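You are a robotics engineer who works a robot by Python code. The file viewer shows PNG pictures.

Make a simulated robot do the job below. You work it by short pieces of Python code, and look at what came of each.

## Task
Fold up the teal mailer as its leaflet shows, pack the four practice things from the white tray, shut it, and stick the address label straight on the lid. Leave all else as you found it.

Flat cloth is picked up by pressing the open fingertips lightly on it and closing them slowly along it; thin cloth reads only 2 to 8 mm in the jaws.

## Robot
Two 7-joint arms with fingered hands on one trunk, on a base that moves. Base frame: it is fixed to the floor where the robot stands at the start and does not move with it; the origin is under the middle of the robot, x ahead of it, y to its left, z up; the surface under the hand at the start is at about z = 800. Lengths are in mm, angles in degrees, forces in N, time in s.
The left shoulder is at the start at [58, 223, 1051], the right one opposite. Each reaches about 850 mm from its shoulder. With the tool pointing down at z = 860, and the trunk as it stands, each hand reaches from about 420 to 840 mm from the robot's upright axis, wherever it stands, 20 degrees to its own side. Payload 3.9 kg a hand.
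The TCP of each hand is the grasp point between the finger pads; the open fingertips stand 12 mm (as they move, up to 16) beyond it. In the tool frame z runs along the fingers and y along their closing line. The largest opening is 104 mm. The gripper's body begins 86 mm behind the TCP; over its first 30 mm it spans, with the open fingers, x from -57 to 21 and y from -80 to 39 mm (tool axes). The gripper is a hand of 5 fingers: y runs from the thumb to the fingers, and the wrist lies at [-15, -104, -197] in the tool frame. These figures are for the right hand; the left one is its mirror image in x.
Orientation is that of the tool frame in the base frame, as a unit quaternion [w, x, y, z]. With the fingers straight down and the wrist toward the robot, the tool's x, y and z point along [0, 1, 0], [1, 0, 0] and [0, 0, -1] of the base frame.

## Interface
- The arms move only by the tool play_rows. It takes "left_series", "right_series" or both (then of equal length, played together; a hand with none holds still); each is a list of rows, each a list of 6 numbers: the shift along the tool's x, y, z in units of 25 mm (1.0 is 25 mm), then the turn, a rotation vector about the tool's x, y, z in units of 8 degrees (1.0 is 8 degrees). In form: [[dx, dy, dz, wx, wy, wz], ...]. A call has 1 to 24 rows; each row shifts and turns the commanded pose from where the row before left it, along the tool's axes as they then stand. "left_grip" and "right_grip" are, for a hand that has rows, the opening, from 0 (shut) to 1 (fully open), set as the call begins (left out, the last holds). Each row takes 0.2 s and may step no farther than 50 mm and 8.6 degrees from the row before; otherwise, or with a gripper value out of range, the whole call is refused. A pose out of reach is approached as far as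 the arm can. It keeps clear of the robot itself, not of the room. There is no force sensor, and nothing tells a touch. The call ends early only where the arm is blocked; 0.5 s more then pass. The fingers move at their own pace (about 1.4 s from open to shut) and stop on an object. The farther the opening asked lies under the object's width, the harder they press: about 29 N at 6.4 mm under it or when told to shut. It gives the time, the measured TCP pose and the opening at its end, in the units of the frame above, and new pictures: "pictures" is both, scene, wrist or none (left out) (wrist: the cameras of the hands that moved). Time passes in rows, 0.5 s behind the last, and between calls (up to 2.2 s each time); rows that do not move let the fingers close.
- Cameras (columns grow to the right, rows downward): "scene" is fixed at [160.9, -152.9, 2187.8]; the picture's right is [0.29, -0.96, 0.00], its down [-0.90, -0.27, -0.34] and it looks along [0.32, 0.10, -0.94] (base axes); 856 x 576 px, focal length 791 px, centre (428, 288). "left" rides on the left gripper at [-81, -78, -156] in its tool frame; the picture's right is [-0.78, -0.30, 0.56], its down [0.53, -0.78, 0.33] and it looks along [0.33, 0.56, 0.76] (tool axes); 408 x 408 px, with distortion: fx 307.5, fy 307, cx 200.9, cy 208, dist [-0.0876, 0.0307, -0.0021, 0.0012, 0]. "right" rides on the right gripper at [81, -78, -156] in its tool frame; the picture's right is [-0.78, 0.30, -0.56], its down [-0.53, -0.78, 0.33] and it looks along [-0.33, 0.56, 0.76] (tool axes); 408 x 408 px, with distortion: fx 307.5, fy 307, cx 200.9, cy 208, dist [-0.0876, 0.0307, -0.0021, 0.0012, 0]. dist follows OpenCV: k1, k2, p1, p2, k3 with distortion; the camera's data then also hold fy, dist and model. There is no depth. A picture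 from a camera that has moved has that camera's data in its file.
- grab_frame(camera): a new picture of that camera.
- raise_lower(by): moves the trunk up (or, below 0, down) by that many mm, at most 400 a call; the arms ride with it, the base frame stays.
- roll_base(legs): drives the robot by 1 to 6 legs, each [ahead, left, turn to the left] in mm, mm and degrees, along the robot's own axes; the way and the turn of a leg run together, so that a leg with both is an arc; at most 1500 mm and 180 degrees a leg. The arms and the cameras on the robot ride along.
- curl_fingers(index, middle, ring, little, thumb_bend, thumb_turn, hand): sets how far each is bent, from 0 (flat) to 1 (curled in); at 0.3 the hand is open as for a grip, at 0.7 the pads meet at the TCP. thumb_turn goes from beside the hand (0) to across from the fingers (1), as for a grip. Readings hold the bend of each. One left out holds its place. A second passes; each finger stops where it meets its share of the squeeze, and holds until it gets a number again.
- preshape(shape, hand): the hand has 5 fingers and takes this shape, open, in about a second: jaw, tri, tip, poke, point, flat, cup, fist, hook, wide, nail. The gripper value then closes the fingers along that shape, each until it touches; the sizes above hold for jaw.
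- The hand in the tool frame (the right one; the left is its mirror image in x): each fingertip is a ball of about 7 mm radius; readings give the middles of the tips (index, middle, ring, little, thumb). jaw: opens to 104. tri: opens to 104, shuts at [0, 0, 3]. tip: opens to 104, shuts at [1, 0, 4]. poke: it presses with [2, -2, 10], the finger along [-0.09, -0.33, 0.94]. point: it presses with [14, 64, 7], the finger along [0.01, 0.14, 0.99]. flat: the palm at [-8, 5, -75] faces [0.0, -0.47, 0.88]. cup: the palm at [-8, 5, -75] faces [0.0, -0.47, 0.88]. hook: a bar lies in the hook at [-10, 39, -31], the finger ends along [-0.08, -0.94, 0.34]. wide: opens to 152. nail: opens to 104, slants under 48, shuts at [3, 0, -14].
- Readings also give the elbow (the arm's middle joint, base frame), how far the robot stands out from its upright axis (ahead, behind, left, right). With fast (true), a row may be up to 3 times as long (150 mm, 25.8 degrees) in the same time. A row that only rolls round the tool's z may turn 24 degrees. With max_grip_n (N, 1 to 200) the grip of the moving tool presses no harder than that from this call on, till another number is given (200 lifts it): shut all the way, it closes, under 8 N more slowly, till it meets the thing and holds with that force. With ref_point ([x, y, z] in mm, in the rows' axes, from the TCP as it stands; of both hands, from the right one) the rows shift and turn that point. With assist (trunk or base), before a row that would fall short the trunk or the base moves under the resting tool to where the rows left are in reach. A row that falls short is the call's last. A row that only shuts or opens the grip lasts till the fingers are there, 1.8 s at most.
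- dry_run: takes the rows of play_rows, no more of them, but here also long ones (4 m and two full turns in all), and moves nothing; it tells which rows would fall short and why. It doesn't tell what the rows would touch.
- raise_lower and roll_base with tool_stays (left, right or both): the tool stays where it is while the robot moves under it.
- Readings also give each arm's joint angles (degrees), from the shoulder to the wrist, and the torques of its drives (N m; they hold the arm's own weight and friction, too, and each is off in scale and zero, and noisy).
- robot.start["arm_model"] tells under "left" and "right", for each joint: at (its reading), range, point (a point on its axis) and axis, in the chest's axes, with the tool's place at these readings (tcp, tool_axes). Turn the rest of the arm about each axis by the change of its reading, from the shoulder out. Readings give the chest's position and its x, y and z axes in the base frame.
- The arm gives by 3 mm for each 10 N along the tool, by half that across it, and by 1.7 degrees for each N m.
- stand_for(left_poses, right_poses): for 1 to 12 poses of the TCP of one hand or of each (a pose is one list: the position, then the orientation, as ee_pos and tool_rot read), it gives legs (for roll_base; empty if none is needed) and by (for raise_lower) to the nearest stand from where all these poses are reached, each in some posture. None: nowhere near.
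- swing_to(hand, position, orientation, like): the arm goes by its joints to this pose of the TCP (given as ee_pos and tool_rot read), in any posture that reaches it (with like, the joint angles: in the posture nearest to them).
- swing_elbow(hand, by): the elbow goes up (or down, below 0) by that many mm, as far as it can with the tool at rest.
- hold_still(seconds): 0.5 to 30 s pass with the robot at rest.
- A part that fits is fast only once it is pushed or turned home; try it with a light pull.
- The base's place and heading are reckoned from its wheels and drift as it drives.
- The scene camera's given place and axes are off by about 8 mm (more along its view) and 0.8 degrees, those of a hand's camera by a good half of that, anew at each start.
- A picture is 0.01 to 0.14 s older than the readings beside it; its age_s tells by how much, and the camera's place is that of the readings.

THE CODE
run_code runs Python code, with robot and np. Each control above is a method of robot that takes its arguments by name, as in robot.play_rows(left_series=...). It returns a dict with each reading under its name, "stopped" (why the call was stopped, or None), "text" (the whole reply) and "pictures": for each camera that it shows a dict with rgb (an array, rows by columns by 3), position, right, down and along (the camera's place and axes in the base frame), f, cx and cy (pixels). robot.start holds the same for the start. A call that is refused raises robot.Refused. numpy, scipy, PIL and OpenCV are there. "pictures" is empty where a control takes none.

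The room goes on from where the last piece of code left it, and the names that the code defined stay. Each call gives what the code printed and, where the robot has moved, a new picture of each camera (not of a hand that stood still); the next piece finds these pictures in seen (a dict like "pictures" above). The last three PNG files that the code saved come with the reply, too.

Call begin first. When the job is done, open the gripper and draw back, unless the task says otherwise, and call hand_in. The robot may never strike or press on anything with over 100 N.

Request:
begin()

```text
The code runs in /workdir/runs/start0.
time: 0.0
left_ee_pos: [409.0, 346.8, 992.0]
left_tool_rot: [0.0, 0.706, 0.708, -0.001]
left_finger_gap: 103.6
left_shape: jaw
left_bend: [0.3, 0.3, 0.3, 0.3, 0.3, 0.97]
left_fingertips: [[-5.9, 57.9, 3.3], [10.6, 59.0, 3.7], [28.1, 60.5, 0.2], [42.5, 56.4, -19.4], [-0.5, -58.8, 2.1]]
left_joint angles: [55.5, 62.3, -1.3, 127.9, 72.3, -112.9, 36.8]
left_joint torques: [8.81, 7.38, 4.34, -1.1, -0.33, 0.65, -0.09]
left_elbow: [182.5, 513.0, 958.7]
right_ee_pos: [437.8, -0.4, 1088.3]
right_tool_rot: [0.0, 0.707, 0.707, -0.001]
right_finger_gap: 103.3
right_shape: jaw
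right_bend: [0.3, 0.3, 0.3, 0.3, 0.3, 0.97]
right_fingertips: [[6.6, 58.0, 3.0], [-10.5, 59.3, 3.7], [-27.9, 58.8, 0.4], [-43.4, 55.7, -19.1], [0.1, -58.9, 2.3]]
right_joint angles: [119.7, 15.5, -66.1, 104.7, -101.9, 112.2, -96.6]
right_joint torques: [13.13, 0.83, 5.46, -1.07, -1.13, -0.09, -0.07]
right_elbow: [355.6, -292.4, 1167.8]
trunk travel left (down, up): [-175.0, 216.0]
robot x, y, heading: [2.1, 0.8, 0.0]
stands out: [513.0, 424.0, 595.0, 357.0]
chest position: [19.9, 2.4, 1056.3]
chest axes: [[0.9858, -0.0003, -0.168], [0.0, 1.0, -0.0016], [0.168, 0.0016, 0.9858]]
at 0 s; pictures: scene, right, left
```

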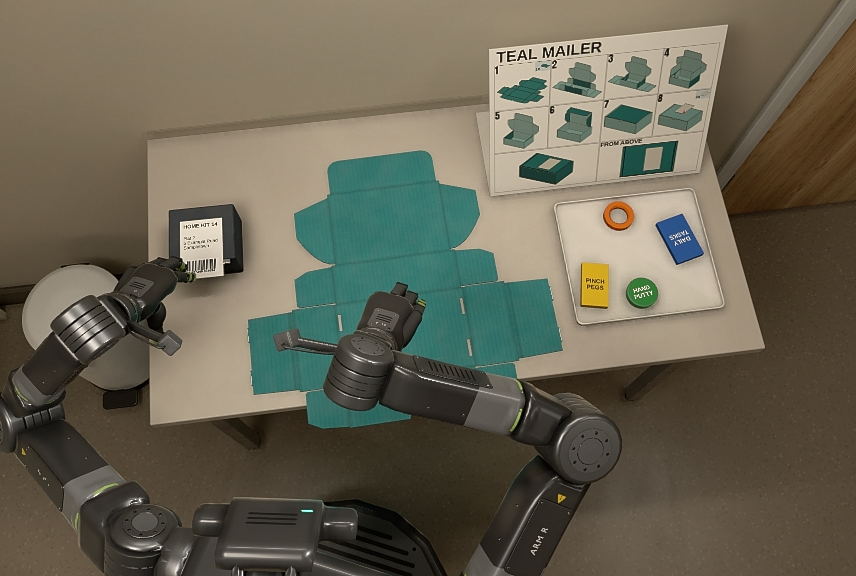

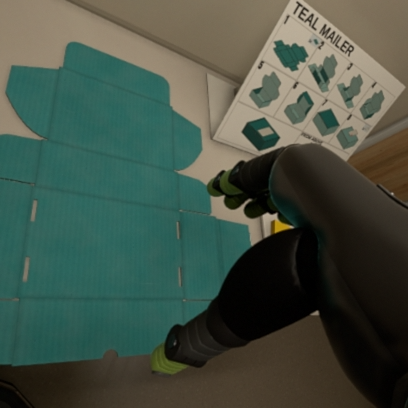

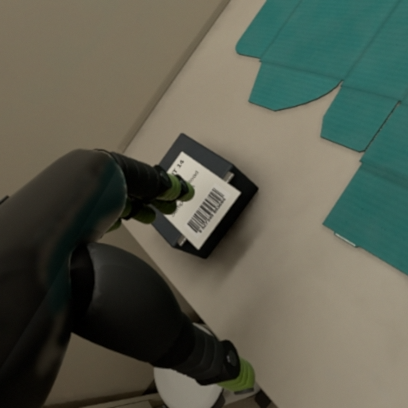

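```python
import os, json
from PIL import Image
print(os.getcwd(), os.listdir('.'))
s=robot.start
print(s.keys())
for k,v in s['pictures'].items():
    print(k,{a:(b if a!='rgb' else b.shape) for a,b in v.items()})
print(json.dumps(s['arm_model'],default=str))
im=Image.fromarray(s['pictures']['scene']['rgb'])
im.crop((480,15,740,205)).resize((1560,1140),Image.LANCZOS).save('leaf.png')
im.crop((230,130,580,440)).resize((1400,1240),Image.LANCZOS).save('blank.png')
```

```text
/workdir/runs/start0 ['now.json', '.link', '.new', '.mark', '.shown', 'printed.txt', 'pics']
dict_keys(['stopped', 'text', 'time', 'left_ee_pos', 'left_tool_rot', 'left_finger_gap', 'left_shape', 'left_bend', 'left_fingertips', 'left_joint angles', 'left_joint torques', 'left_elbow', 'right_ee_pos', 'right_tool_rot', 'right_finger_gap', 'right_shape', 'right_bend', 'right_fingertips', 'right_joint angles', 'right_joint torques', 'right_elbow', 'trunk travel left (down, up)', 'robot x, y, heading', 'stands out', 'chest position', 'chest axes', 'pictures', 'arm_model'])
scene {'position': array([ 160.9, -152.9, 2187.8]), 'right': array([ 0.2904, -0.9569,  0.    ]), 'down': array([-0.901 , -0.2734, -0.3368]), 'along': array([ 0.3223,  0.0978, -0.9416]), 'f': 791.3, 'cx': 428.0, 'cy': 288.0, 'age_s': 0.014, 'rgb': (576, 856, 3)}
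right {'position': array([ 359.8,   82.6, 1243.8]), 'right': array([ 0.2975, -0.7762,  0.5559]), 'down': array([-0.777 , -0.5351, -0.3314]), 'along': array([ 0.5548, -0.3334, -0.7623]), 'f': 307.5, 'cx': 200.9, 'cy': 208.0, 'fy': 307.0, 'dist': array([-0.0876,  0.0307, -0.0021,  0.0012,  0.    ]), 'model': 'radial', 'age_s': 0.035, 'rgb': (408, 408, 3)}
left {'position': array([ 330.4,  266.9, 1146.9]), 'right': array([-0.2961, -0.7762, -0.5565]), 'down': array([-0.7777,  0.5343, -0.3313]), 'along': array([ 0.5546,  0.3346, -0.7619]), 'f': 307.5, 'cx': 200.9, 'cy': 208.0, 'fy': 307.0, 'dist': array([-0.0876,  0.0307, -0.0021,  0.0012,  0.    ]), 'model': 'radial', 'age_s': 0.042, 'rgb': (408, 408, 3)}
{"left": {"at": [55.53, 62.3, -1.3, 127.93, 72.34, -112.9, 36.83], "range": [[-66.0, 170.0], [-23.0, 147.0], [-147.0, 147.0], [2.0, 144.0], [-164.0, 164.0], [-115.0, 115.0], [-172.0, 172.0]], "point": [[38.3, 151.8, 0.7], [38.3, 221.4, 0.8], [76.0, 308.4, -24.9], [175.5, 511.4, -68.5], [210.2, 471.6, 15.1], [256.0, 357.7, 180.0], [296.1, 357.8, 142.3]], "axis": [[0.0003, -1.0, -0.0016], [0.5647, -0.0012, 0.8253], [-0.3833, -0.8859, 0.2611], [0.7179, -0.4636, -0.5193], [-0.2227, 0.5538, -0.8023], [-0.4108, -0.7997, -0.4379], [-0.7278, -0.0018, 0.6858]], "slides": [false, false, false, false, false, false, false], "tcp": [392.2, 343.2, 3.2], "tool_axes": [[-0.0004, 1.0, 0.0021], [0.9857, 0.0001, 0.1685], [0.1685, 0.0021, -0.9857]]}, "right": {"at": [119.7, 15.5, -66.1, 104.7, -101.85, 112.15, -96.56], "range": [[-66.0, 170.0], [-23.0, 147.0], [-147.0, 147.0], [2.0, 144.0], [-164.0, 164.0], [-115.0, 115.0], [-172.0, 172.0]], "point": [[38.4, -155.2, 0.2], [38.4, -224.7, 0.1], [120.6, -251.1, 47.1], [312.6, -294.8, 166.2], [309.3, -206.6, 210.6], [267.7, -17.5, 280.0], [307.7,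 -17.4, 242.2]], "axis": [[0.0003, -1.0, -0.0016], [0.4967, 0.0015, -0.8679], [0.8364, -0.2677, 0.4782], [-0.548, -0.3918, 0.7391], [-0.2021, 0.9194, 0.3375], [-0.6819, 0.1153, -0.7223], [0.7273, 0.0017, -0.6863]], "slides": [false, false, false, false, false, false, false], "tcp": [403.8, -2.1, 103.1], "tool_axes": [[-0.0005, 1.0, 0.002], [0.9858, 0.0002, 0.1678], [0.1678, 0.002, -0.9858]]}}
at 0 s; pictures: leaf.png, blank.png
```

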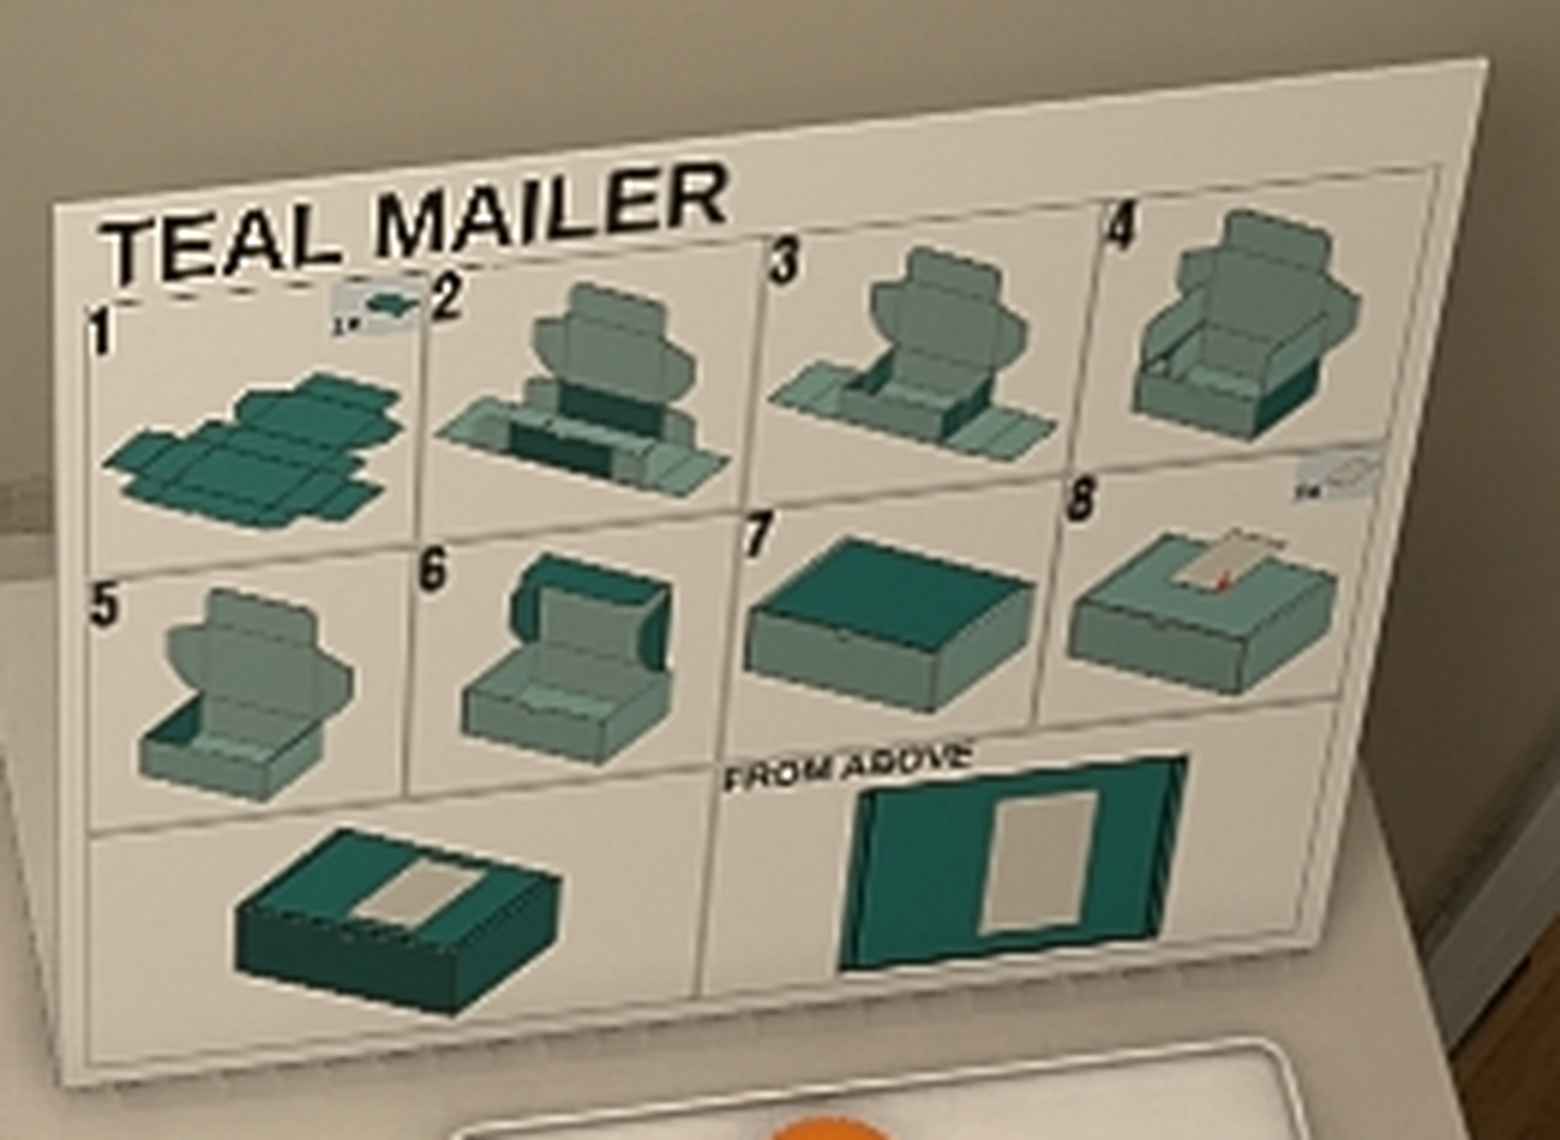

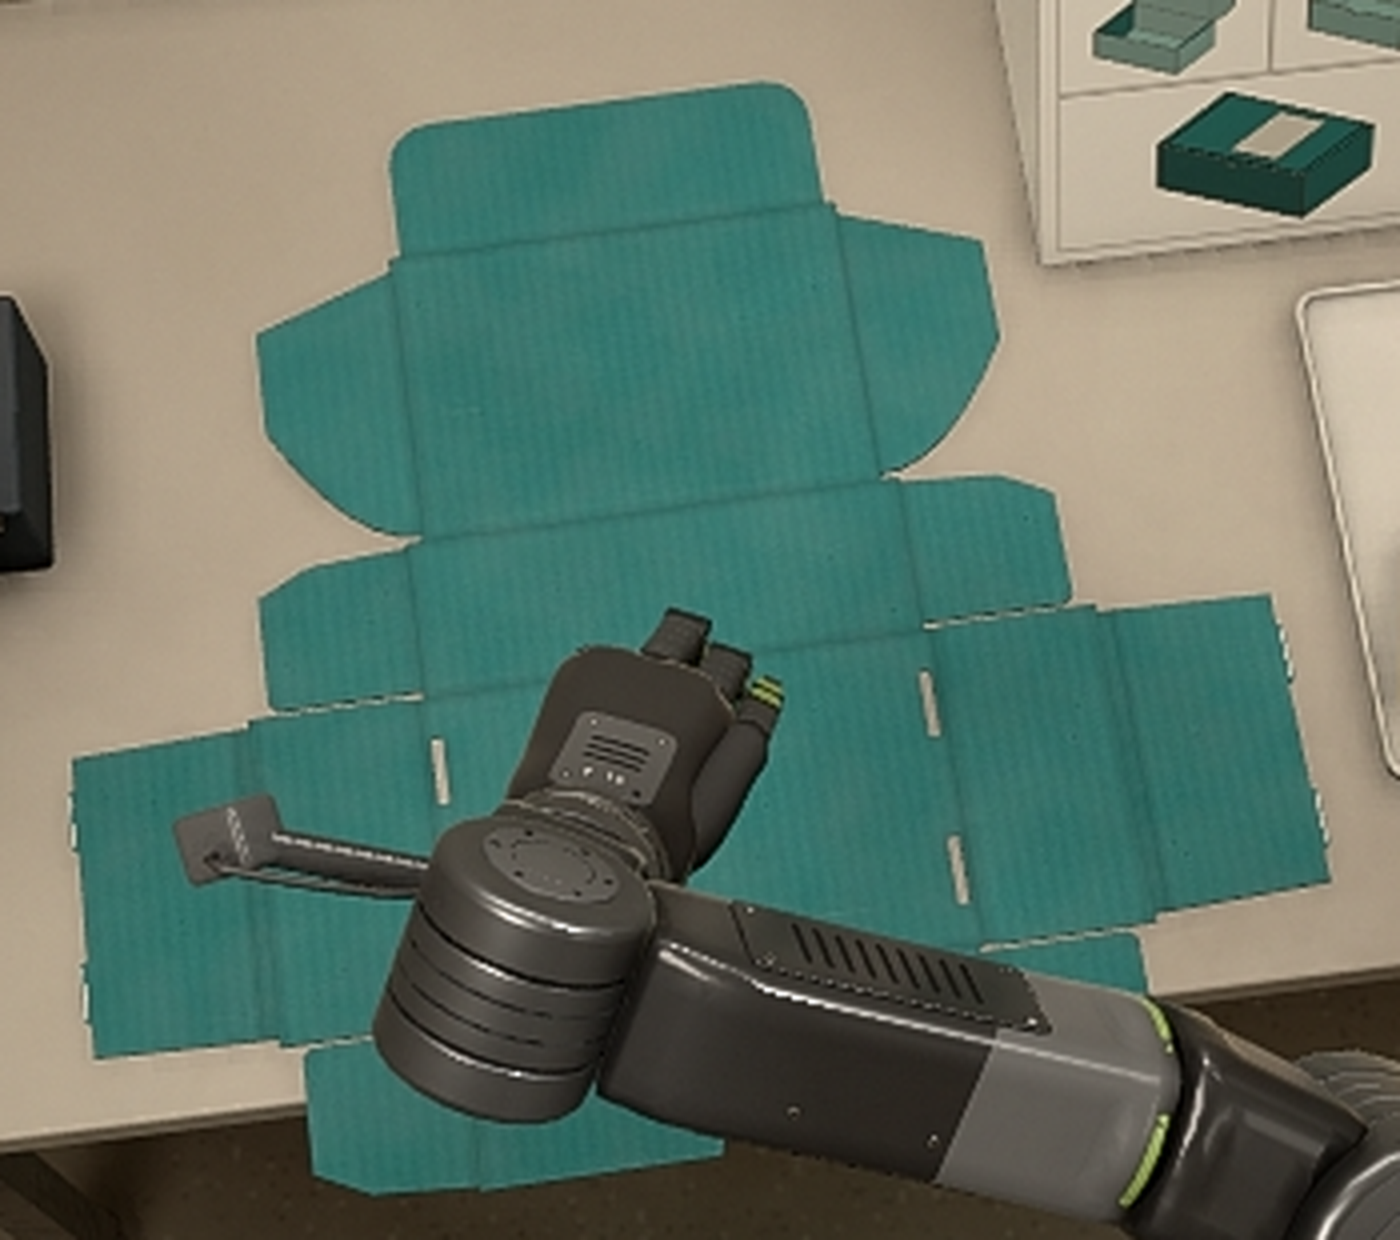

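```python
import time
lib = r'''
import numpy as np, cv2
from PIL import Image, ImageDraw
from scipy.spatial.transform import Rotation as Rot, Slerp
np.set_printoptions(precision=1,suppress=True,linewidth=160)
def q2R(q): return Rot.from_quat([q[1],q[2],q[3],q[0]]).as_matrix()
def R2q(R):
    q=Rot.from_matrix(R).as_quat(); return [float(q[3]),float(q[0]),float(q[1]),float(q[2])]
def unit(v): v=np.array(v,float); return v/np.linalg.norm(v)
def camM(c): return np.array([c['right'],c['down'],c['along']],float)
def proj(c,P):
    P=np.atleast_2d(np.array(P,float)); X=(P-c['position'])@camM(c).T
    x=X[:,0]/X[:,2]; y=X[:,1]/X[:,2]
    if 'dist' in c:
        k1,k2,p1,p2,k3=c['dist']; r2=x*x+y*y; r2c=np.minimum(r2,2.0); g=1+k1*r2c+k2*r2c*r2c
        x,y=x*g+2*p1*x*y+p2*(r2+2*x*x), y*g+p1*(r2+2*y*y)+2*p2*x*y
    uv=np.stack([c['cx']+c['f']*x,c['cy']+c.get('fy',c['f'])*y],1)
    uv[X[:,2]<=1]=-1e4
    return uv
def ray(c,uv):
    u,v=uv
    x=(u-c['cx'])/c['f']; y=(v-c['cy'])/c.get('fy',c['f'])
    if 'dist' in c:
        K=np.array([[c['f'],0,c['cx']],[0,c['fy'],c['cy']],[0,0,1.]])
        x,y=cv2.undistortPoints(np.array([[[u,v]]],float),K,np.array(c['dist'],float))[0,0]
    return unit(camM(c).T@np.array([x,y,1.]))
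def onz(c,uv,z):
    d=ray(c,uv); return c['position']+d*(z-c['position'][2])/d[2]
def tri(obs):
    A=np.zeros((3,3));b=np.zeros(3)
    for c,uv in obs:
        d=ray(c,uv);M=np.eye(3)-np.outer(d,d);A+=M;b+=M@c['position']
    P=np.linalg.solve(A,b)
    return P,[float(np.linalg.norm(proj(c,P)[0]-uv)) for c,uv in obs]
def rect(c,z,x0,x1,y0,y1,s=2,grid=50,T=None,name=None):
    # top view: up=+x, left=+y ; T=(origin,R) optional frame
    H=int((x1-x0)*s);W=int((y1-y0)*s)
    xs=x1-(np.arange(H)+.5)/s; ys=y1-(np.arange(W)+.5)/s
    X,Y=np.meshgrid(xs,ys,indexing='ij')
    P=np.stack([X.ravel(),Y.ravel(),np.full(X.size,z)],1)
    if T is not None: P=P@T[1].T+T[0]
    uv=proj(c,P).astype(np.float32)
    out=cv2.remap(c['rgb'],uv[:,0].reshape(H,W),uv[:,1].reshape(H,W),cv2.INTER_CUBIC)
    im=Image.fromarray(out);d=ImageDraw.Draw(im)
    if grid:
        for x in np.arange(np.ceil(x0/grid)*grid,x1,grid):
            d.text((2,(x1-x)*s-5),str(int(x)),fill=(255,255,0))
            for y in np.arange(np.ceil(y0/grid)*grid,y1,grid):
                u,v=(y1-y)*s,(x1-x)*s
                d.line([u-3,v,u+3,v],fill=(255,0,0));d.line([u,v-3,u,v+3],fill=(255,0,0))
        for y in np.arange(np.ceil(y0/grid)*grid,y1,grid):
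            d.text(((y1-y)*s-8,2),str(int(y)),fill=(255,255,0))
    if name: im.save(name)
    return im
def zoom(c,box=None,k=3,name='z.png',gain=1.0,pts=None):
    a=c['rgb']
    if gain!=1: a=(255*(a/255.)**(1/gain)).astype(np.uint8)
    im=Image.fromarray(a)
    if box is None: box=(0,0,im.width,im.height)
    im=im.crop(box); im=im.resize((int(im.width*k),int(im.height*k)),Image.BICUBIC)
    if pts is not None:
        d=ImageDraw.Draw(im)
        for u,v in proj(c,pts):
            u=(u+.5-box[0])*k;v=(v+.5-box[1])*k
            d.ellipse([u-3,v-3,u+3,v+3],outline=(255,0,0))
    if name: im.save(name)
    return im
'''
open('lib.py','w').write(lib); exec(lib)
S0=robot.start['pictures']
rect(S0['scene'],800,200,1050,-650,650,s=1.2,name='top.png')
```

```text
at 0 s; pictures: top.png
```

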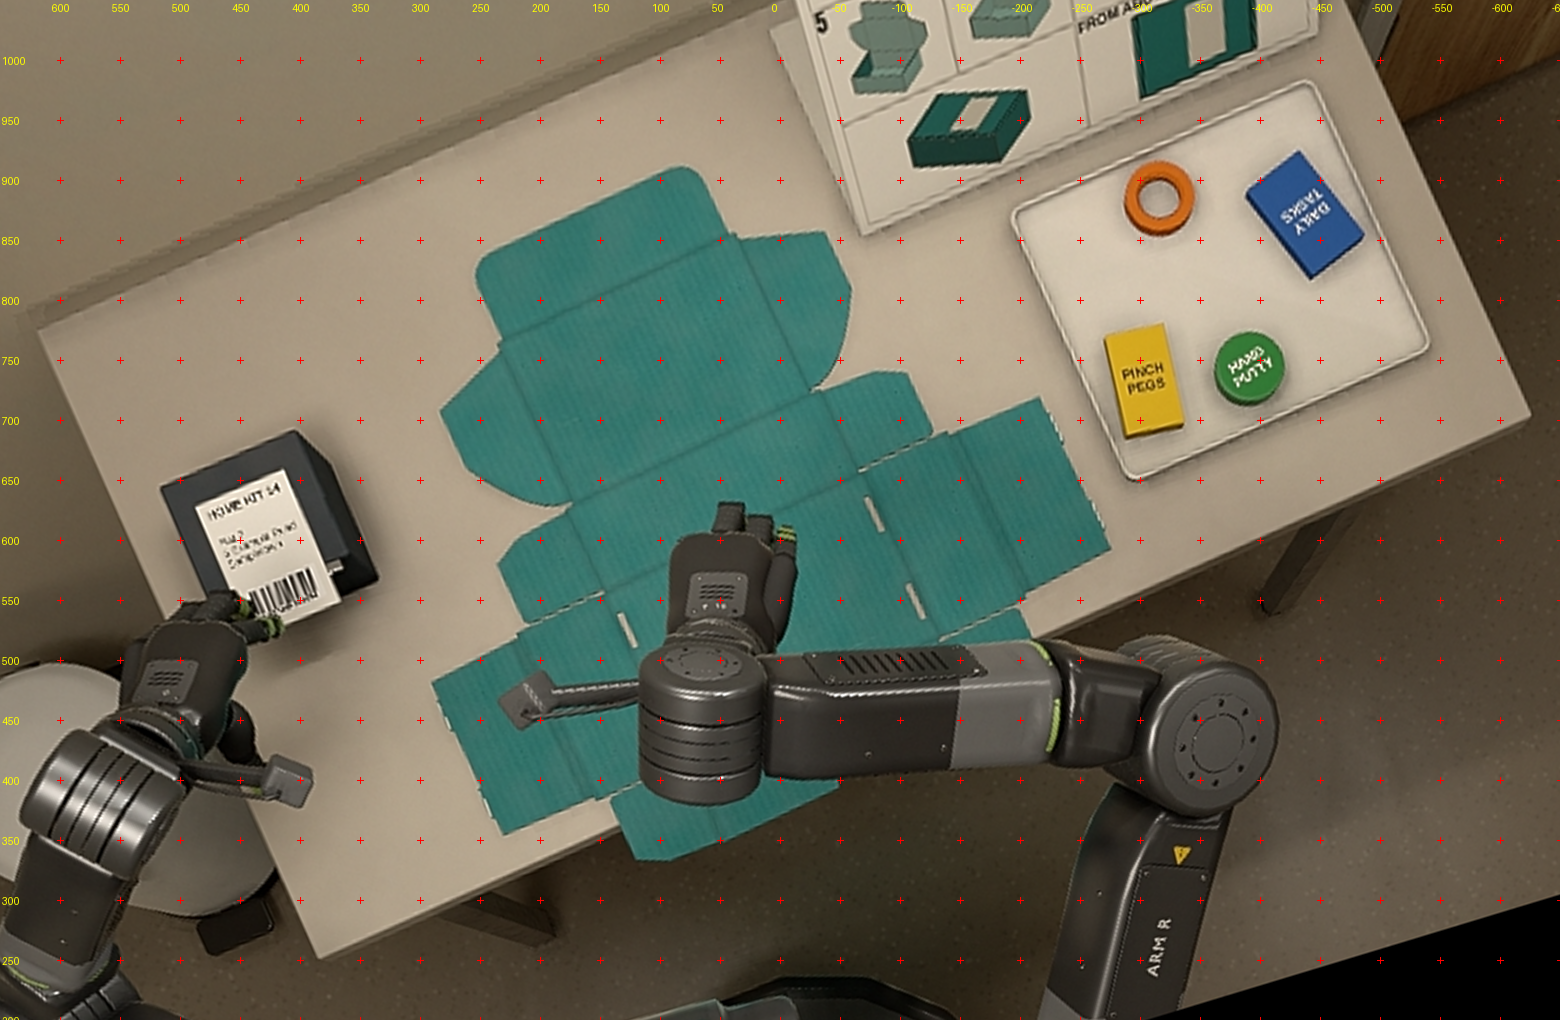

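```python
lib2 = r'''
ST={'last':None}
CMD={}
def note(r,sync=()):
    ST['last']=r
    for h in sync: CMD[h]=meas(h)
    return r
def meas(h):
    r=ST['last']; return (np.array(r[h+'_ee_pos'],float),q2R(r[h+'_tool_rot']))
def tips(h):
    p,R=meas(h); return p+np.array(ST['last'][h+'_fingertips'])@R.T
def rows_from(p,R,poses):
    out=[]
    for p2,R2 in poses:
        d=R.T@(p2-p)/25.; w=np.degrees(Rot.from_matrix(R.T@R2).as_rotvec())/8.
        out.append([float(a) for a in list(d)+list(w)]); p,R=p2,R2
    return out
def ang(R1,R2): return np.degrees(np.linalg.norm(Rot.from_matrix(R1.T@R2).as_rotvec()))
def lerp(a,b,t):
    w=Rot.from_matrix(a[1].T@b[1]).as_rotvec()
    return (a[0]+(b[0]-a[0])*t, a[1]@Rot.from_rotvec(w*t).as_matrix())
def plan(W,step=25,astep=6,start=None):
    # W: dict hand-> list of poses (equal length)
    cur={h:(start or CMD)[h] for h in W}; out={h:[] for h in W}
    n=len(next(iter(W.values())))
    for i in range(n):
        k=1
        for h in W:
            k=max(k,int(np.ceil(np.linalg.norm(W[h][i][0]-cur[h][0])/step-1e-6)),int(np.ceil(ang(cur[h][1],W[h][i][1])/astep-1e-6)))
        for h in W:
            for j in range(1,k+1): out[h].append(lerp(cur[h],W[h][i],j/k))
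            cur[h]=W[h][i]
    return out
def play(P,grip=None,pictures=None,verbose=True,**kw):
    n=len(next(iter(P.values()))); r=None
    for i in range(0,n,24):
        a=dict(kw)
        for h in P:
            a[h+'_series']=rows_from(*CMD[h],P[h][i:i+24])
            if grip and h in grip and i==0: a[h+'_grip']=float(grip[h])
        if pictures and i+24>=n: a['pictures']=pictures
        r=robot.play_rows(**a); note(r)
        for h in P: CMD[h]=P[h][i:i+24][-1]
        if r['stopped']:
            print('STOPPED',r['stopped'])
            for h in P:
                print(h,'err',meas(h)[0]-CMD[h][0]); CMD[h]=meas(h)
            raise RuntimeError('stopped')
    if verbose:
        for h in P:
            p,R=meas(h); print(h[0],'t',r['time'],'err',p-CMD[h][0],'%.1f deg'%ang(R,CMD[h][1]),'gap',r.get(h+'_finger_gap'),'q',np.round(r[h+'_joint angles']).astype(int).tolist())
    return r
def aslist(w):
    if isinstance(w,tuple): w=[w]
    return [(np.array(p,float),np.array(R,float)) for p,R in w]
def go(left=None,right=None,step=25,astep=6,grip=None,**kw):
    W={}
    if left is not None: W['left']=aslist(left)
    if right is not None: W['right']=aslist(right)
    return play(plan(W,step,astep),grip=grip,**kw)
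def snap(c):
    r=robot.grab_frame(camera=c); return r['pictures'][c]
def rot(axis,deg): return Rot.from_rotvec(unit(axis)*np.radians(deg)).as_matrix()
RD=np.array([[0,1,0],[1,0,0],[0,0,-1.]]).T
'''
open('lib2.py','w').write(lib2); exec(lib2)
note(robot.start,('left','right'))
r=note(robot.roll_base(legs=[[10,-228,0],[0,0,24.2]]),('left','right'))
print(r['text'])
```

```text
time: 3.1
left_ee_pos: [239.8, 252.2, 991.4]
left_tool_rot: [0.0, 0.542, 0.84, -0.001]
left_finger_gap: 103.6
left_shape: jaw
left_bend: [0.3, 0.3, 0.3, 0.3, 0.3, 0.97]
left_fingertips: [[-5.9, 57.9, 3.3], [10.6, 59.0, 3.7], [28.1, 60.5, 0.2], [42.5, 56.4, -19.4], [-0.5, -58.8, 2.1]]
left_joint angles: [55.7, 62.2, -1.4, 127.9, 72.4, -113.0, 36.9]
left_joint torques: [8.53, 7.61, 4.58, -1.34, -0.27, 0.63, -0.16]
left_elbow: [-34.1, 311.6, 961.8]
right_ee_pos: [409.5, -48.8, 1090.0]
right_tool_rot: [0.0, 0.542, 0.84, -0.002]
right_finger_gap: 103.3
right_shape: jaw
right_bend: [0.3, 0.3, 0.3, 0.3, 0.3, 0.97]
right_fingertips: [[6.6, 58.0, 3.0], [-10.5, 59.3, 3.7], [-27.9, 58.8, 0.4], [-43.4, 55.7, -19.1], [0.1, -58.9, 2.3]]
right_joint angles: [119.7, 15.5, -66.1, 104.6, -101.8, 112.2, -96.7]
right_joint torques: [12.49, -0.43, 5.92, -1.26, -0.96, -0.09, -0.02]
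right_elbow: [457.9, -347.4, 1169.0]
trunk travel left (down, up): [-175.0, 216.0]
robot x, y, heading: [10.1, -228.9, 24.6]
stands out: [514.0, 424.0, 594.0, 358.0]
chest position: [28.2, -221.7, 1057.2]
chest axes: [[0.8977, 0.4072, -0.1682], [-0.4133, 0.9106, -0.0014], [0.1525, 0.0708, 0.9858]]
at 3 s; pictures: scene, right, left
```

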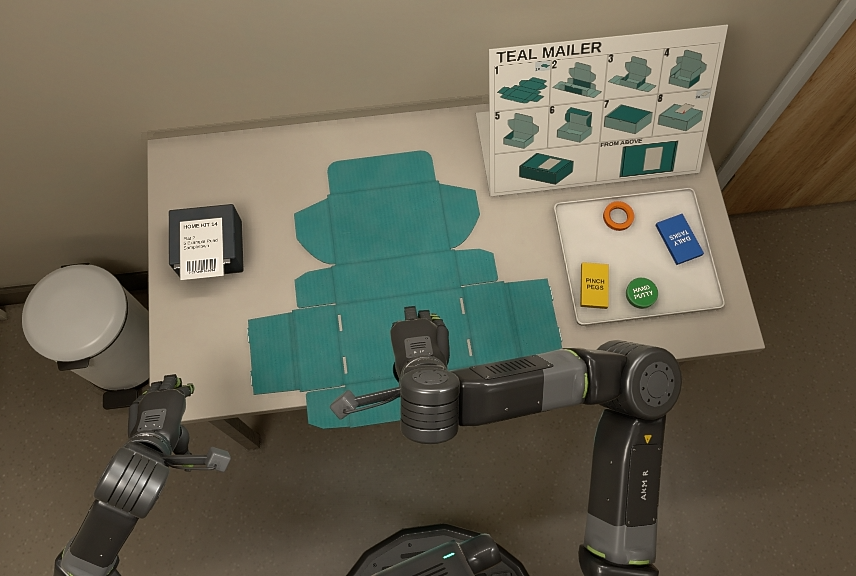

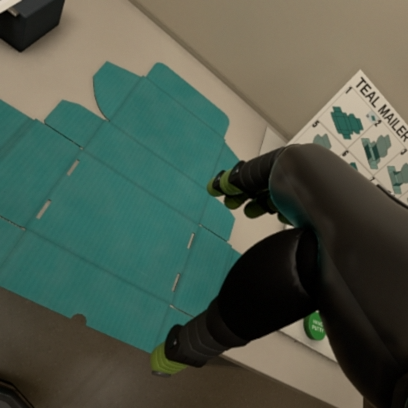

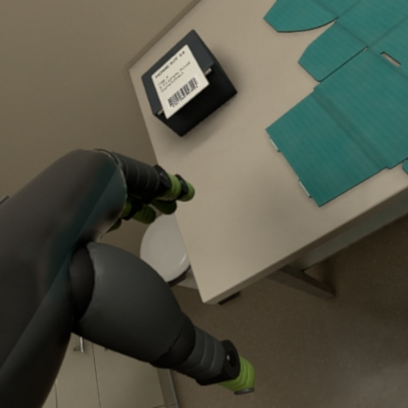

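```python
lib3 = r'''
WO=np.array([535.,5.,800.]); WR=rot([0,0,1],24.5)
def toW(p): return (np.array(p,float)-WO)@WR
def toB(p): return np.array(p,float)@WR.T+WO
def meas(h):
    r=ST['last']; return (toW(r[h+'_ee_pos']),WR.T@q2R(r[h+'_tool_rot']))
def camW(c):
    c=dict(c); c['position']=toW(c['position'])
    for k in ('right','down','along'): c[k]=np.array(c[k])@WR
    return c
def snap_raw(c): return camW(robot.grab_frame(camera=c)['pictures'][c])
def snap(c): return snap_raw(c)
AM=robot.start['arm_model']
def chest():
    r=ST['last']; return toW(r['chest position']), WR.T@np.array(r['chest axes']).T
def _rod(a,t):
    K=np.array([[0,-a[2],a[1]],[a[2],0,-a[0]],[-a[1],a[0],0]]); return np.eye(3)+np.sin(t)*K+(1-np.cos(t))*K@K
_AM={h:dict(at=np.array(AM[h]['at']),ax=[unit(a) for a in AM[h]['axis']],pt=np.array(AM[h]['point']),tcp=np.array(AM[h]['tcp']),R=Rot.from_matrix(np.array(AM[h]['tool_axes']).T).as_matrix(),rg=np.array(AM[h]['range'])) for h in AM}
def fk(h,q,ch=None):
    m=_AM[h]; t,R=ch or chest(); pts=[];axs=[]
    for i in range(7):
        p=R@m['pt'][i]+t; a=R@m['ax'][i]; pts.append(p);axs.append(a)
        Q=_rod(a,np.radians(q[i]-m['at'][i])); R=Q@R; t=Q@(t-p)+p
    return R@m['tcp']+t, R@m['R'], np.array(pts), np.array(axs)
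def jac(p,pts,axs): return np.vstack([np.cross(axs,p-pts).T,axs.T])
def ik(h,pose,q0,ch=None,it=60,margin=2):
    q=np.array(q0,float); rg=_AM[h]['rg']; ch=ch or chest()
    for _ in range(it):
        p,R,pts,axs=fk(h,q,ch)
        e=np.r_[pose[0]-p,200*Rot.from_matrix(pose[1]@R.T).as_rotvec()]
        if np.linalg.norm(e)<.3: break
        J=jac(p,pts,axs); J[3:]*=200
        for _2 in range(3):
            dq=np.degrees(J.T@np.linalg.solve(J@J.T+100*np.eye(6),e))
            bad=((q<=rg[:,0]+margin+1e-6)&(dq<-1e-9))|((q>=rg[:,1]-margin-1e-6)&(dq>1e-9))
            if not bad.any(): break
            J[:,bad]=0
        dq*=min(1,20/max(np.abs(dq).max(),1e-9)); q=np.clip(q+dq,rg[:,0]+margin,rg[:,1]-margin)
    return q,float(np.linalg.norm(e))
def qnow(h): return np.array(ST['last'][h+'_joint angles'])
def iks(h,pose,n=30,ch=None,seed=0):
    rs=np.random.RandomState(seed); rg=_AM[h]['rg']; out=[]
    for i in range(n):
        q,e=ik(h,pose,rg[:,0]+(rg[:,1]-rg[:,0])*(.1+.8*rs.rand(7)),ch)
        if e<1: out.append((float(np.min(np.minimum(q-rg[:,0],rg[:,1]-q))),q))
    return sorted(out,key=lambda a:-a[0])
def dry(left=None,right=None):
    a={}
    for h,w in (('left',left),('right',right)):
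        if w is not None: a[h+'_series']=rows_from(*CMD[h],aslist(w))
    r=robot.dry_run(**a); print(r['text']); return r
def swing(h,pose,like=None):
    a=dict(hand=h,position=[float(x) for x in toB(pose[0])],orientation=R2q(WR@pose[1]))
    if like is not None: a['like']=[float(x) for x in like]
    r=note(robot.swing_to(**a)); CMD[h]=(np.array(pose[0],float),pose[1])
    print('swing',r['stopped'],'err',meas(h)[0]-pose[0],'q',qnow(h))
    if r['stopped']: CMD[h]=meas(h); raise RuntimeError('stopped')
    return r
def shape(h,s): return note(robot.preshape(shape=s,hand=h))
def curl(h,**k): return note(robot.curl_fingers(hand=h,**k))
def wait(s=0.5): return note(robot.hold_still(seconds=s))
def V(*a): return np.array(a,float)
def ori(yaw=0,pitch=0,roll=0):
    # fingers down, wrist to robot; pitch>0 lifts tool z toward ahead; roll about ahead axis; yaw about z
    return rot([0,0,1],yaw)@rot([1,0,0],roll)@rot([0,1,0],-pitch)@RD
'''
open('lib3.py','w').write(lib3); exec(lib3)
note(ST['last'],('left','right'))
for h in CMD:
    p,R,pts,axs=fk(h,qnow(h)); print(h,meas(h)[0],p,ang(R,meas(h)[1])); print(pts); print((pts-p)@R)
print(chest())
print(toW([10.1,-228.9,0]))
c=snap('scene'); rect(c,0,-250,480,-650,650,s=1.2,name='top.png')
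```

```text
left [-166.1  347.4  191.4] [-167.5  345.8  194.1] 0.08763798083171943
[[-517.1  155.6  251.2]
 [-517.   225.2  251.2]
 [-483.8  312.   219.4]
 [-392.3  514.6  159.4]
 [-344.2  474.9  236.2]
 [-271.9  361.1  391.4]
 [-238.7  361.   347.4]]
[[-191.  -349.2  -56.9]
 [-121.4 -349.2  -56.9]
 [ -34.5 -316.2  -25.2]
 [ 168.3 -225.1   34.7]
 [ 128.6 -177.   -42. ]
 [  14.9 -104.5 -197.2]
 [  14.9  -71.3 -153.3]]
right [-136.5    3.1  290. ] [-139.6    0.9  290.9] 0.1492356983958118
[[-517.5 -151.4  251.2]
 [-517.7 -220.9  251.2]
 [-428.8 -247.4  283.7]
 [-219.5 -291.3  368.9]
 [-215.  -203.   413.1]
 [-243.8  -13.8  488.4]
 [-210.8  -13.9  444.4]]
[[-152.6 -377.6   40.7]
 [-222.1 -377.7   40.7]
 [-248.5 -288.8    8.1]
 [-292.3  -79.8  -77.5]
 [-204.1  -75.4 -121.8]
 [ -15.  -104.5 -197.3]
 [ -15.   -71.4 -153.3]]
(array([-555.2,    3.9,  257.2]), array([[ 1. ,  0. ,  0.2],
       [-0. ,  1. ,  0. ],
       [-0.2, -0. ,  1. ]]))
[-574.6    4.8 -800. ]
at 3 s; pictures: top.png
```

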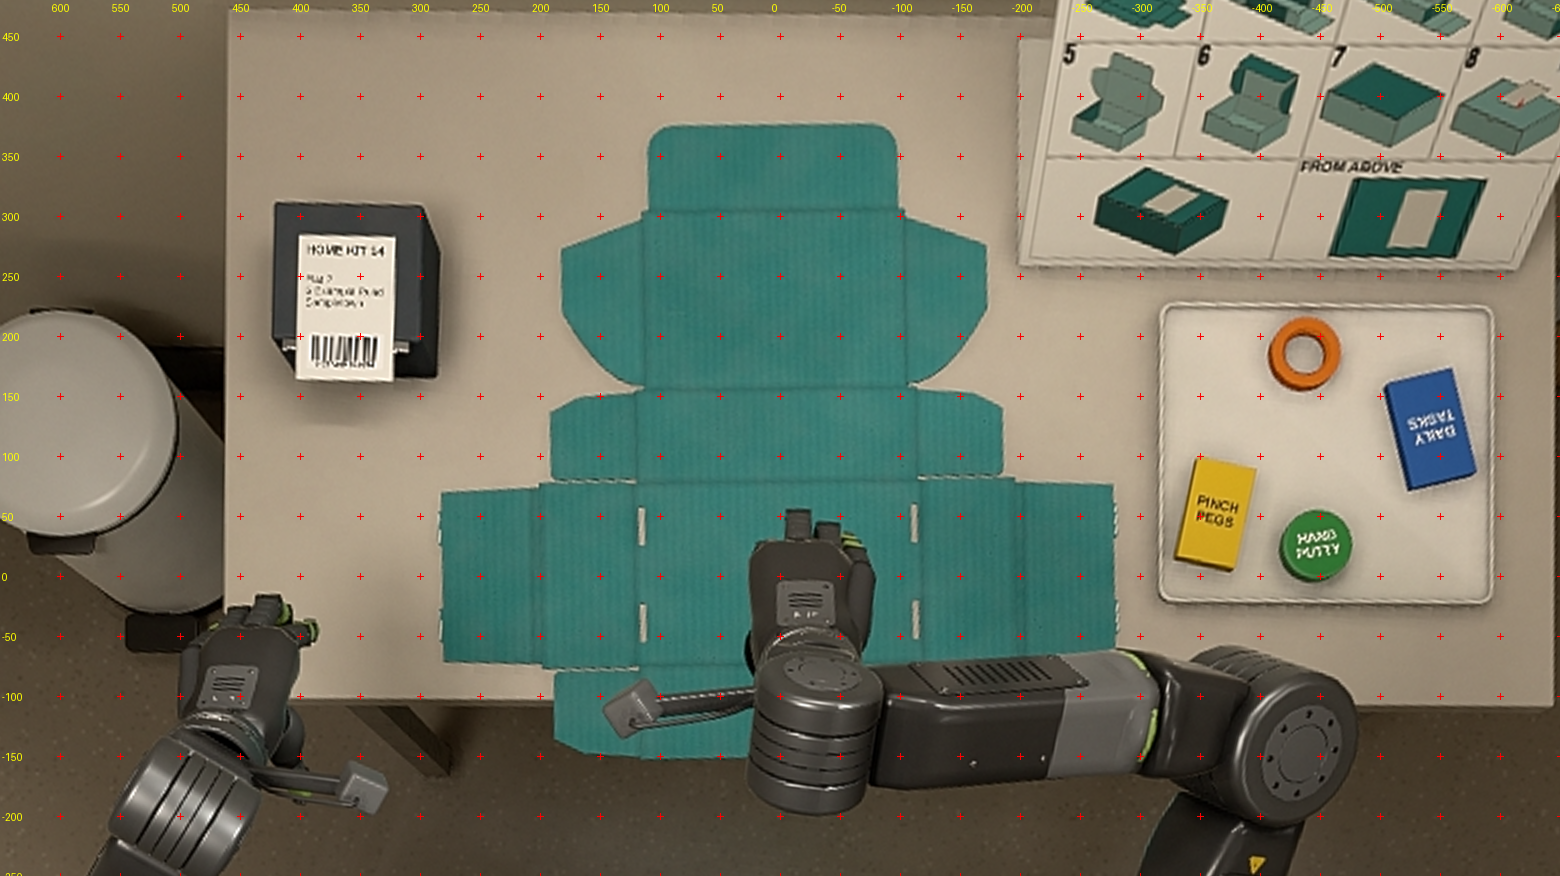

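```python
VIEWS=[]
def keep(h,tag=''):
    c=snap_raw(h); c['hand']=h; c['tag']=tag
    if h!='scene': c['tool']=meas(h)
    VIEWS.append(c); Image.fromarray(c['rgb']).save('pics/v%03d.png'%(len(VIEWS)-1)); return c
def sheet(cs,name='sheet.png',k=2,cols=2,gain=1.0):
    ims=[zoom(c,k=k,name=None,gain=gain) for c in cs]; w=max(i.width for i in ims);hh=max(i.height for i in ims)
    S=Image.new('RGB',(w*min(cols,len(ims)),hh*((len(ims)+cols-1)//cols)))
    for i,im in enumerate(ims): S.paste(im,((i%cols)*w,(i//cols)*hh))
    S.save('tmp_.png'); os.replace('tmp_.png',name)
dry(left=(V(60,330,200),ori(0,0)),right=(V(130,-330,180),ori(0,20)))
go(left=(V(60,330,200),ori(0,0)),right=(V(130,-330,180),ori(0,20)),step=40)
a=keep('left');b=keep('right');keep('scene')
sheet([a,b])
```

```text
every row is in reach
left fingertips at the last pose, as now bent (base frame): [[508.0, 348.0, 999.0], [502.0, 364.0, 998.0], [495.0, 380.0, 1002.0], [486.0, 393.0, 1021.0], [399.0, 305.0, 1000.0]]
right fingertips at the last pose, as now bent (base frame): [[837.0, -214.0, 997.0], [846.0, -229.0, 997.0], [851.0, -245.0, 1001.0], [850.0, -262.0, 1018.0], [740.0, -266.0, 958.0]]
l t 6.7 err [-2.3 -0.5  1.5] 0.2 deg gap 103.6 q [87, 42, -38, 81, 53, -96, 20]
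r t 6.7 err [-0.5  0.7 -0.2] 0.2 deg gap 103.7 q [104, 53, -83, 82, -119, 52, -143]
at 7 s; pictures: scene, right, left, v001.png, v002.png, sheet.png
```

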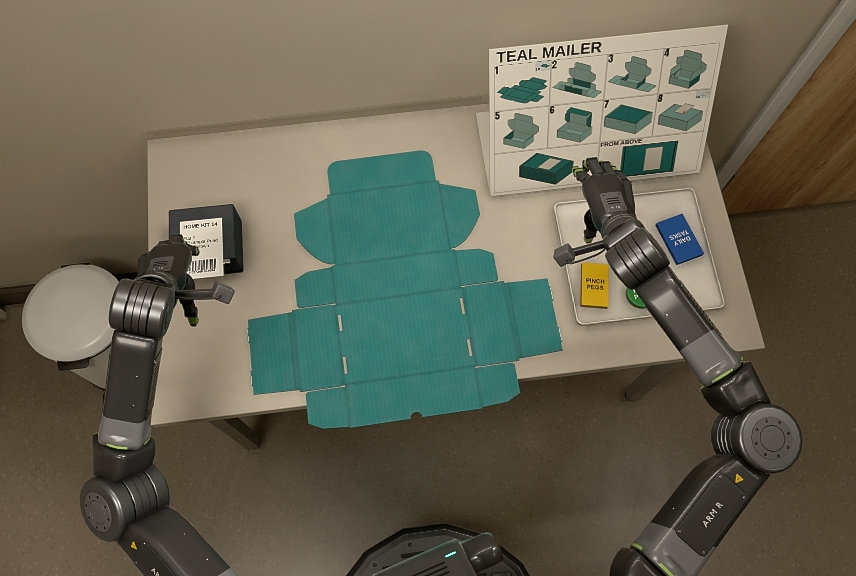

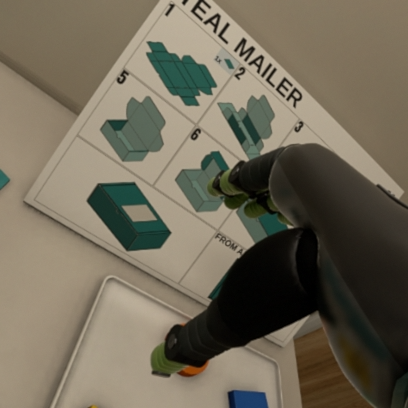

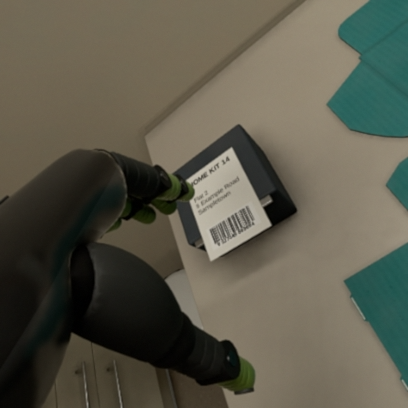

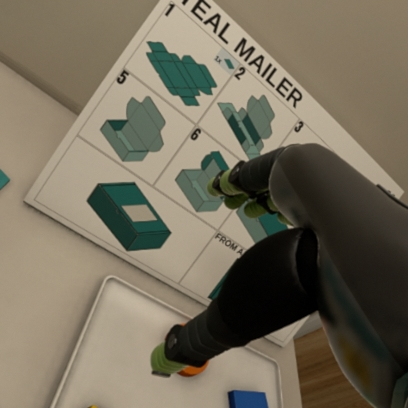

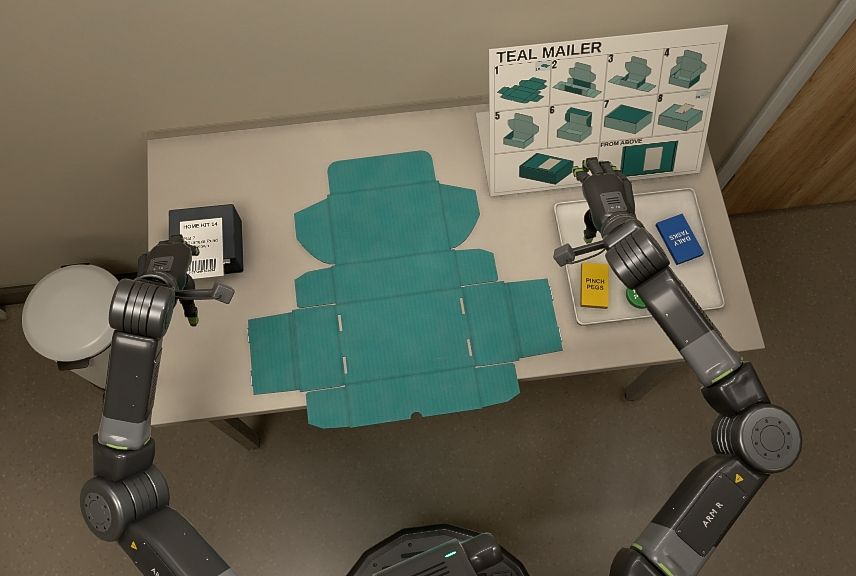

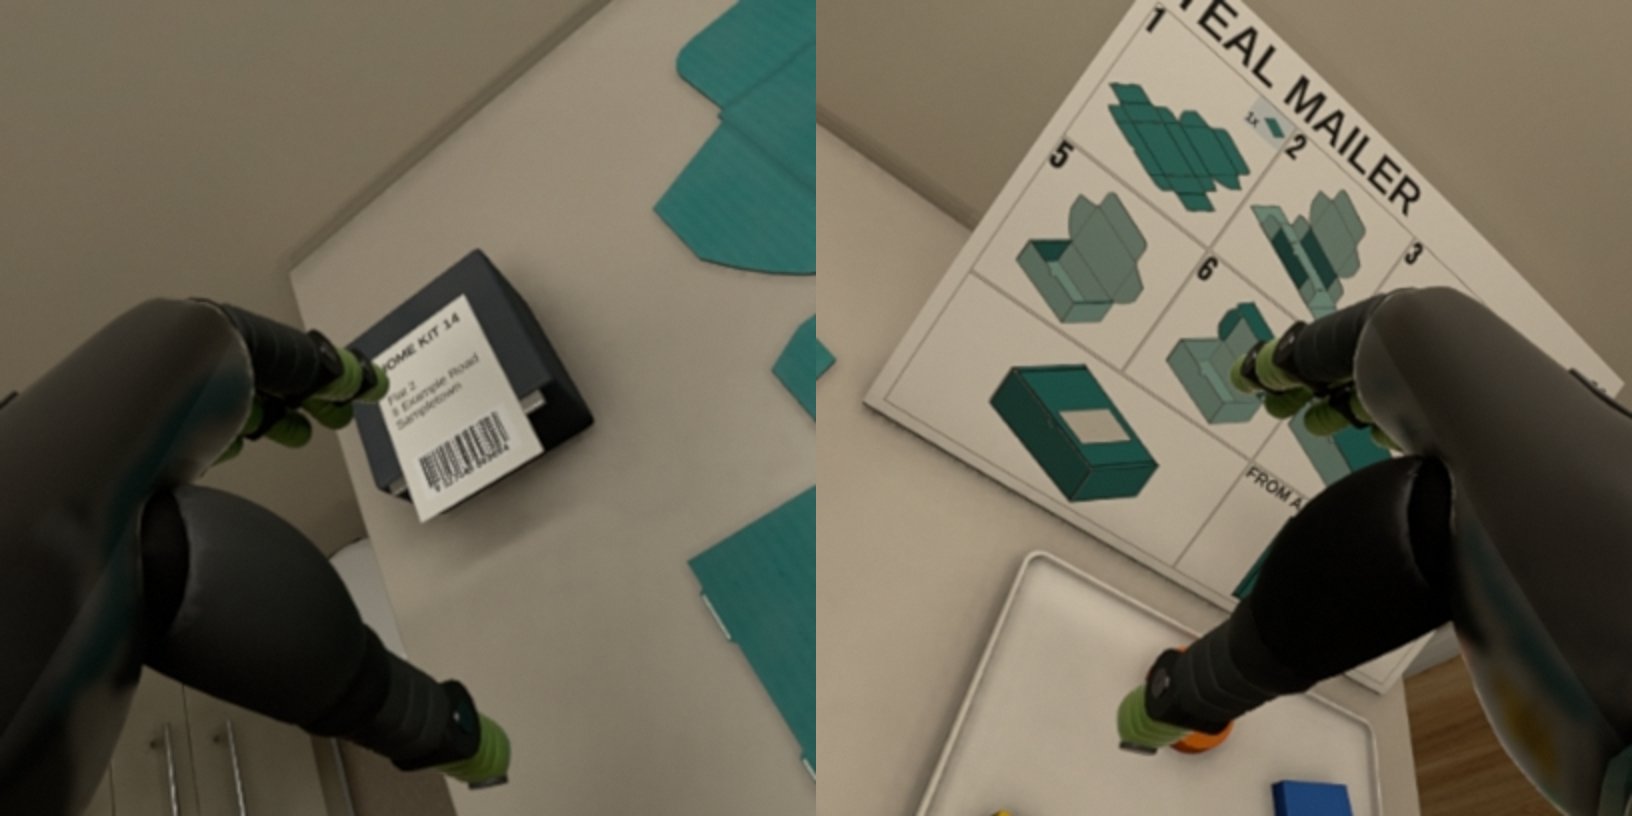

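```python
def keep(h,tag=''):
    c=snap(h); c['hand']=h; c['tag']=tag
    if h!='scene': c['tool']=meas(h)
    VIEWS.append(c); return c
def upright(c,target,fov=40,n=700,name=None,gain=1.0,pts=None,lines=None):
    # re-render as an upright pinhole camera at the same place, looking at target
    a=unit(np.array(target,float)-c['position']); up=V(0,0,1) if abs(a[2])<.95 else V(1,0,0)
    r_=unit(np.cross(a,up)); d=np.cross(a,r_); f=n/2/np.tan(np.radians(fov/2))
    u,v=np.meshgrid(np.arange(n)-n/2,np.arange(n)-n/2)
    P=c['position']+(a*f+u.ravel()[:,None]*r_+v.ravel()[:,None]*d)
    uv=proj(c,P).astype(np.float32)
    o=cv2.remap(c['rgb'],uv[:,0].reshape(n,n),uv[:,1].reshape(n,n),cv2.INTER_CUBIC)
    if gain!=1: o=(255*(o/255.)**(1/gain)).astype(np.uint8)
    c2=dict(position=c['position'],right=r_,down=d,along=a,f=f,cx=n/2,cy=n/2,rgb=o)
    if name: Image.fromarray(o).save(name)
    return c2
go(left=(V(60,400,130),ori(0,25)),right=(V(150,-530,170),ori(0,25)),step=40)
a=keep('left');b=keep('right')
sheet([upright(a,V(190,320,80),45,800),upright(b,V(340,-450,150),70,800)],k=1)
```

```text
l t 9.1 err [ -1.4 -11.2  13.2] 4.3 deg gap 103.6 q [61, 58, -29, 97, 50, -64, 24]
r t 9.1 err [-7.5 53.6  5.3] 1.1 deg gap 103.7 q [112, 59, -100, 64, -92, 33, -172]
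at 9 s; pictures: scene, right, left, sheet.png
```

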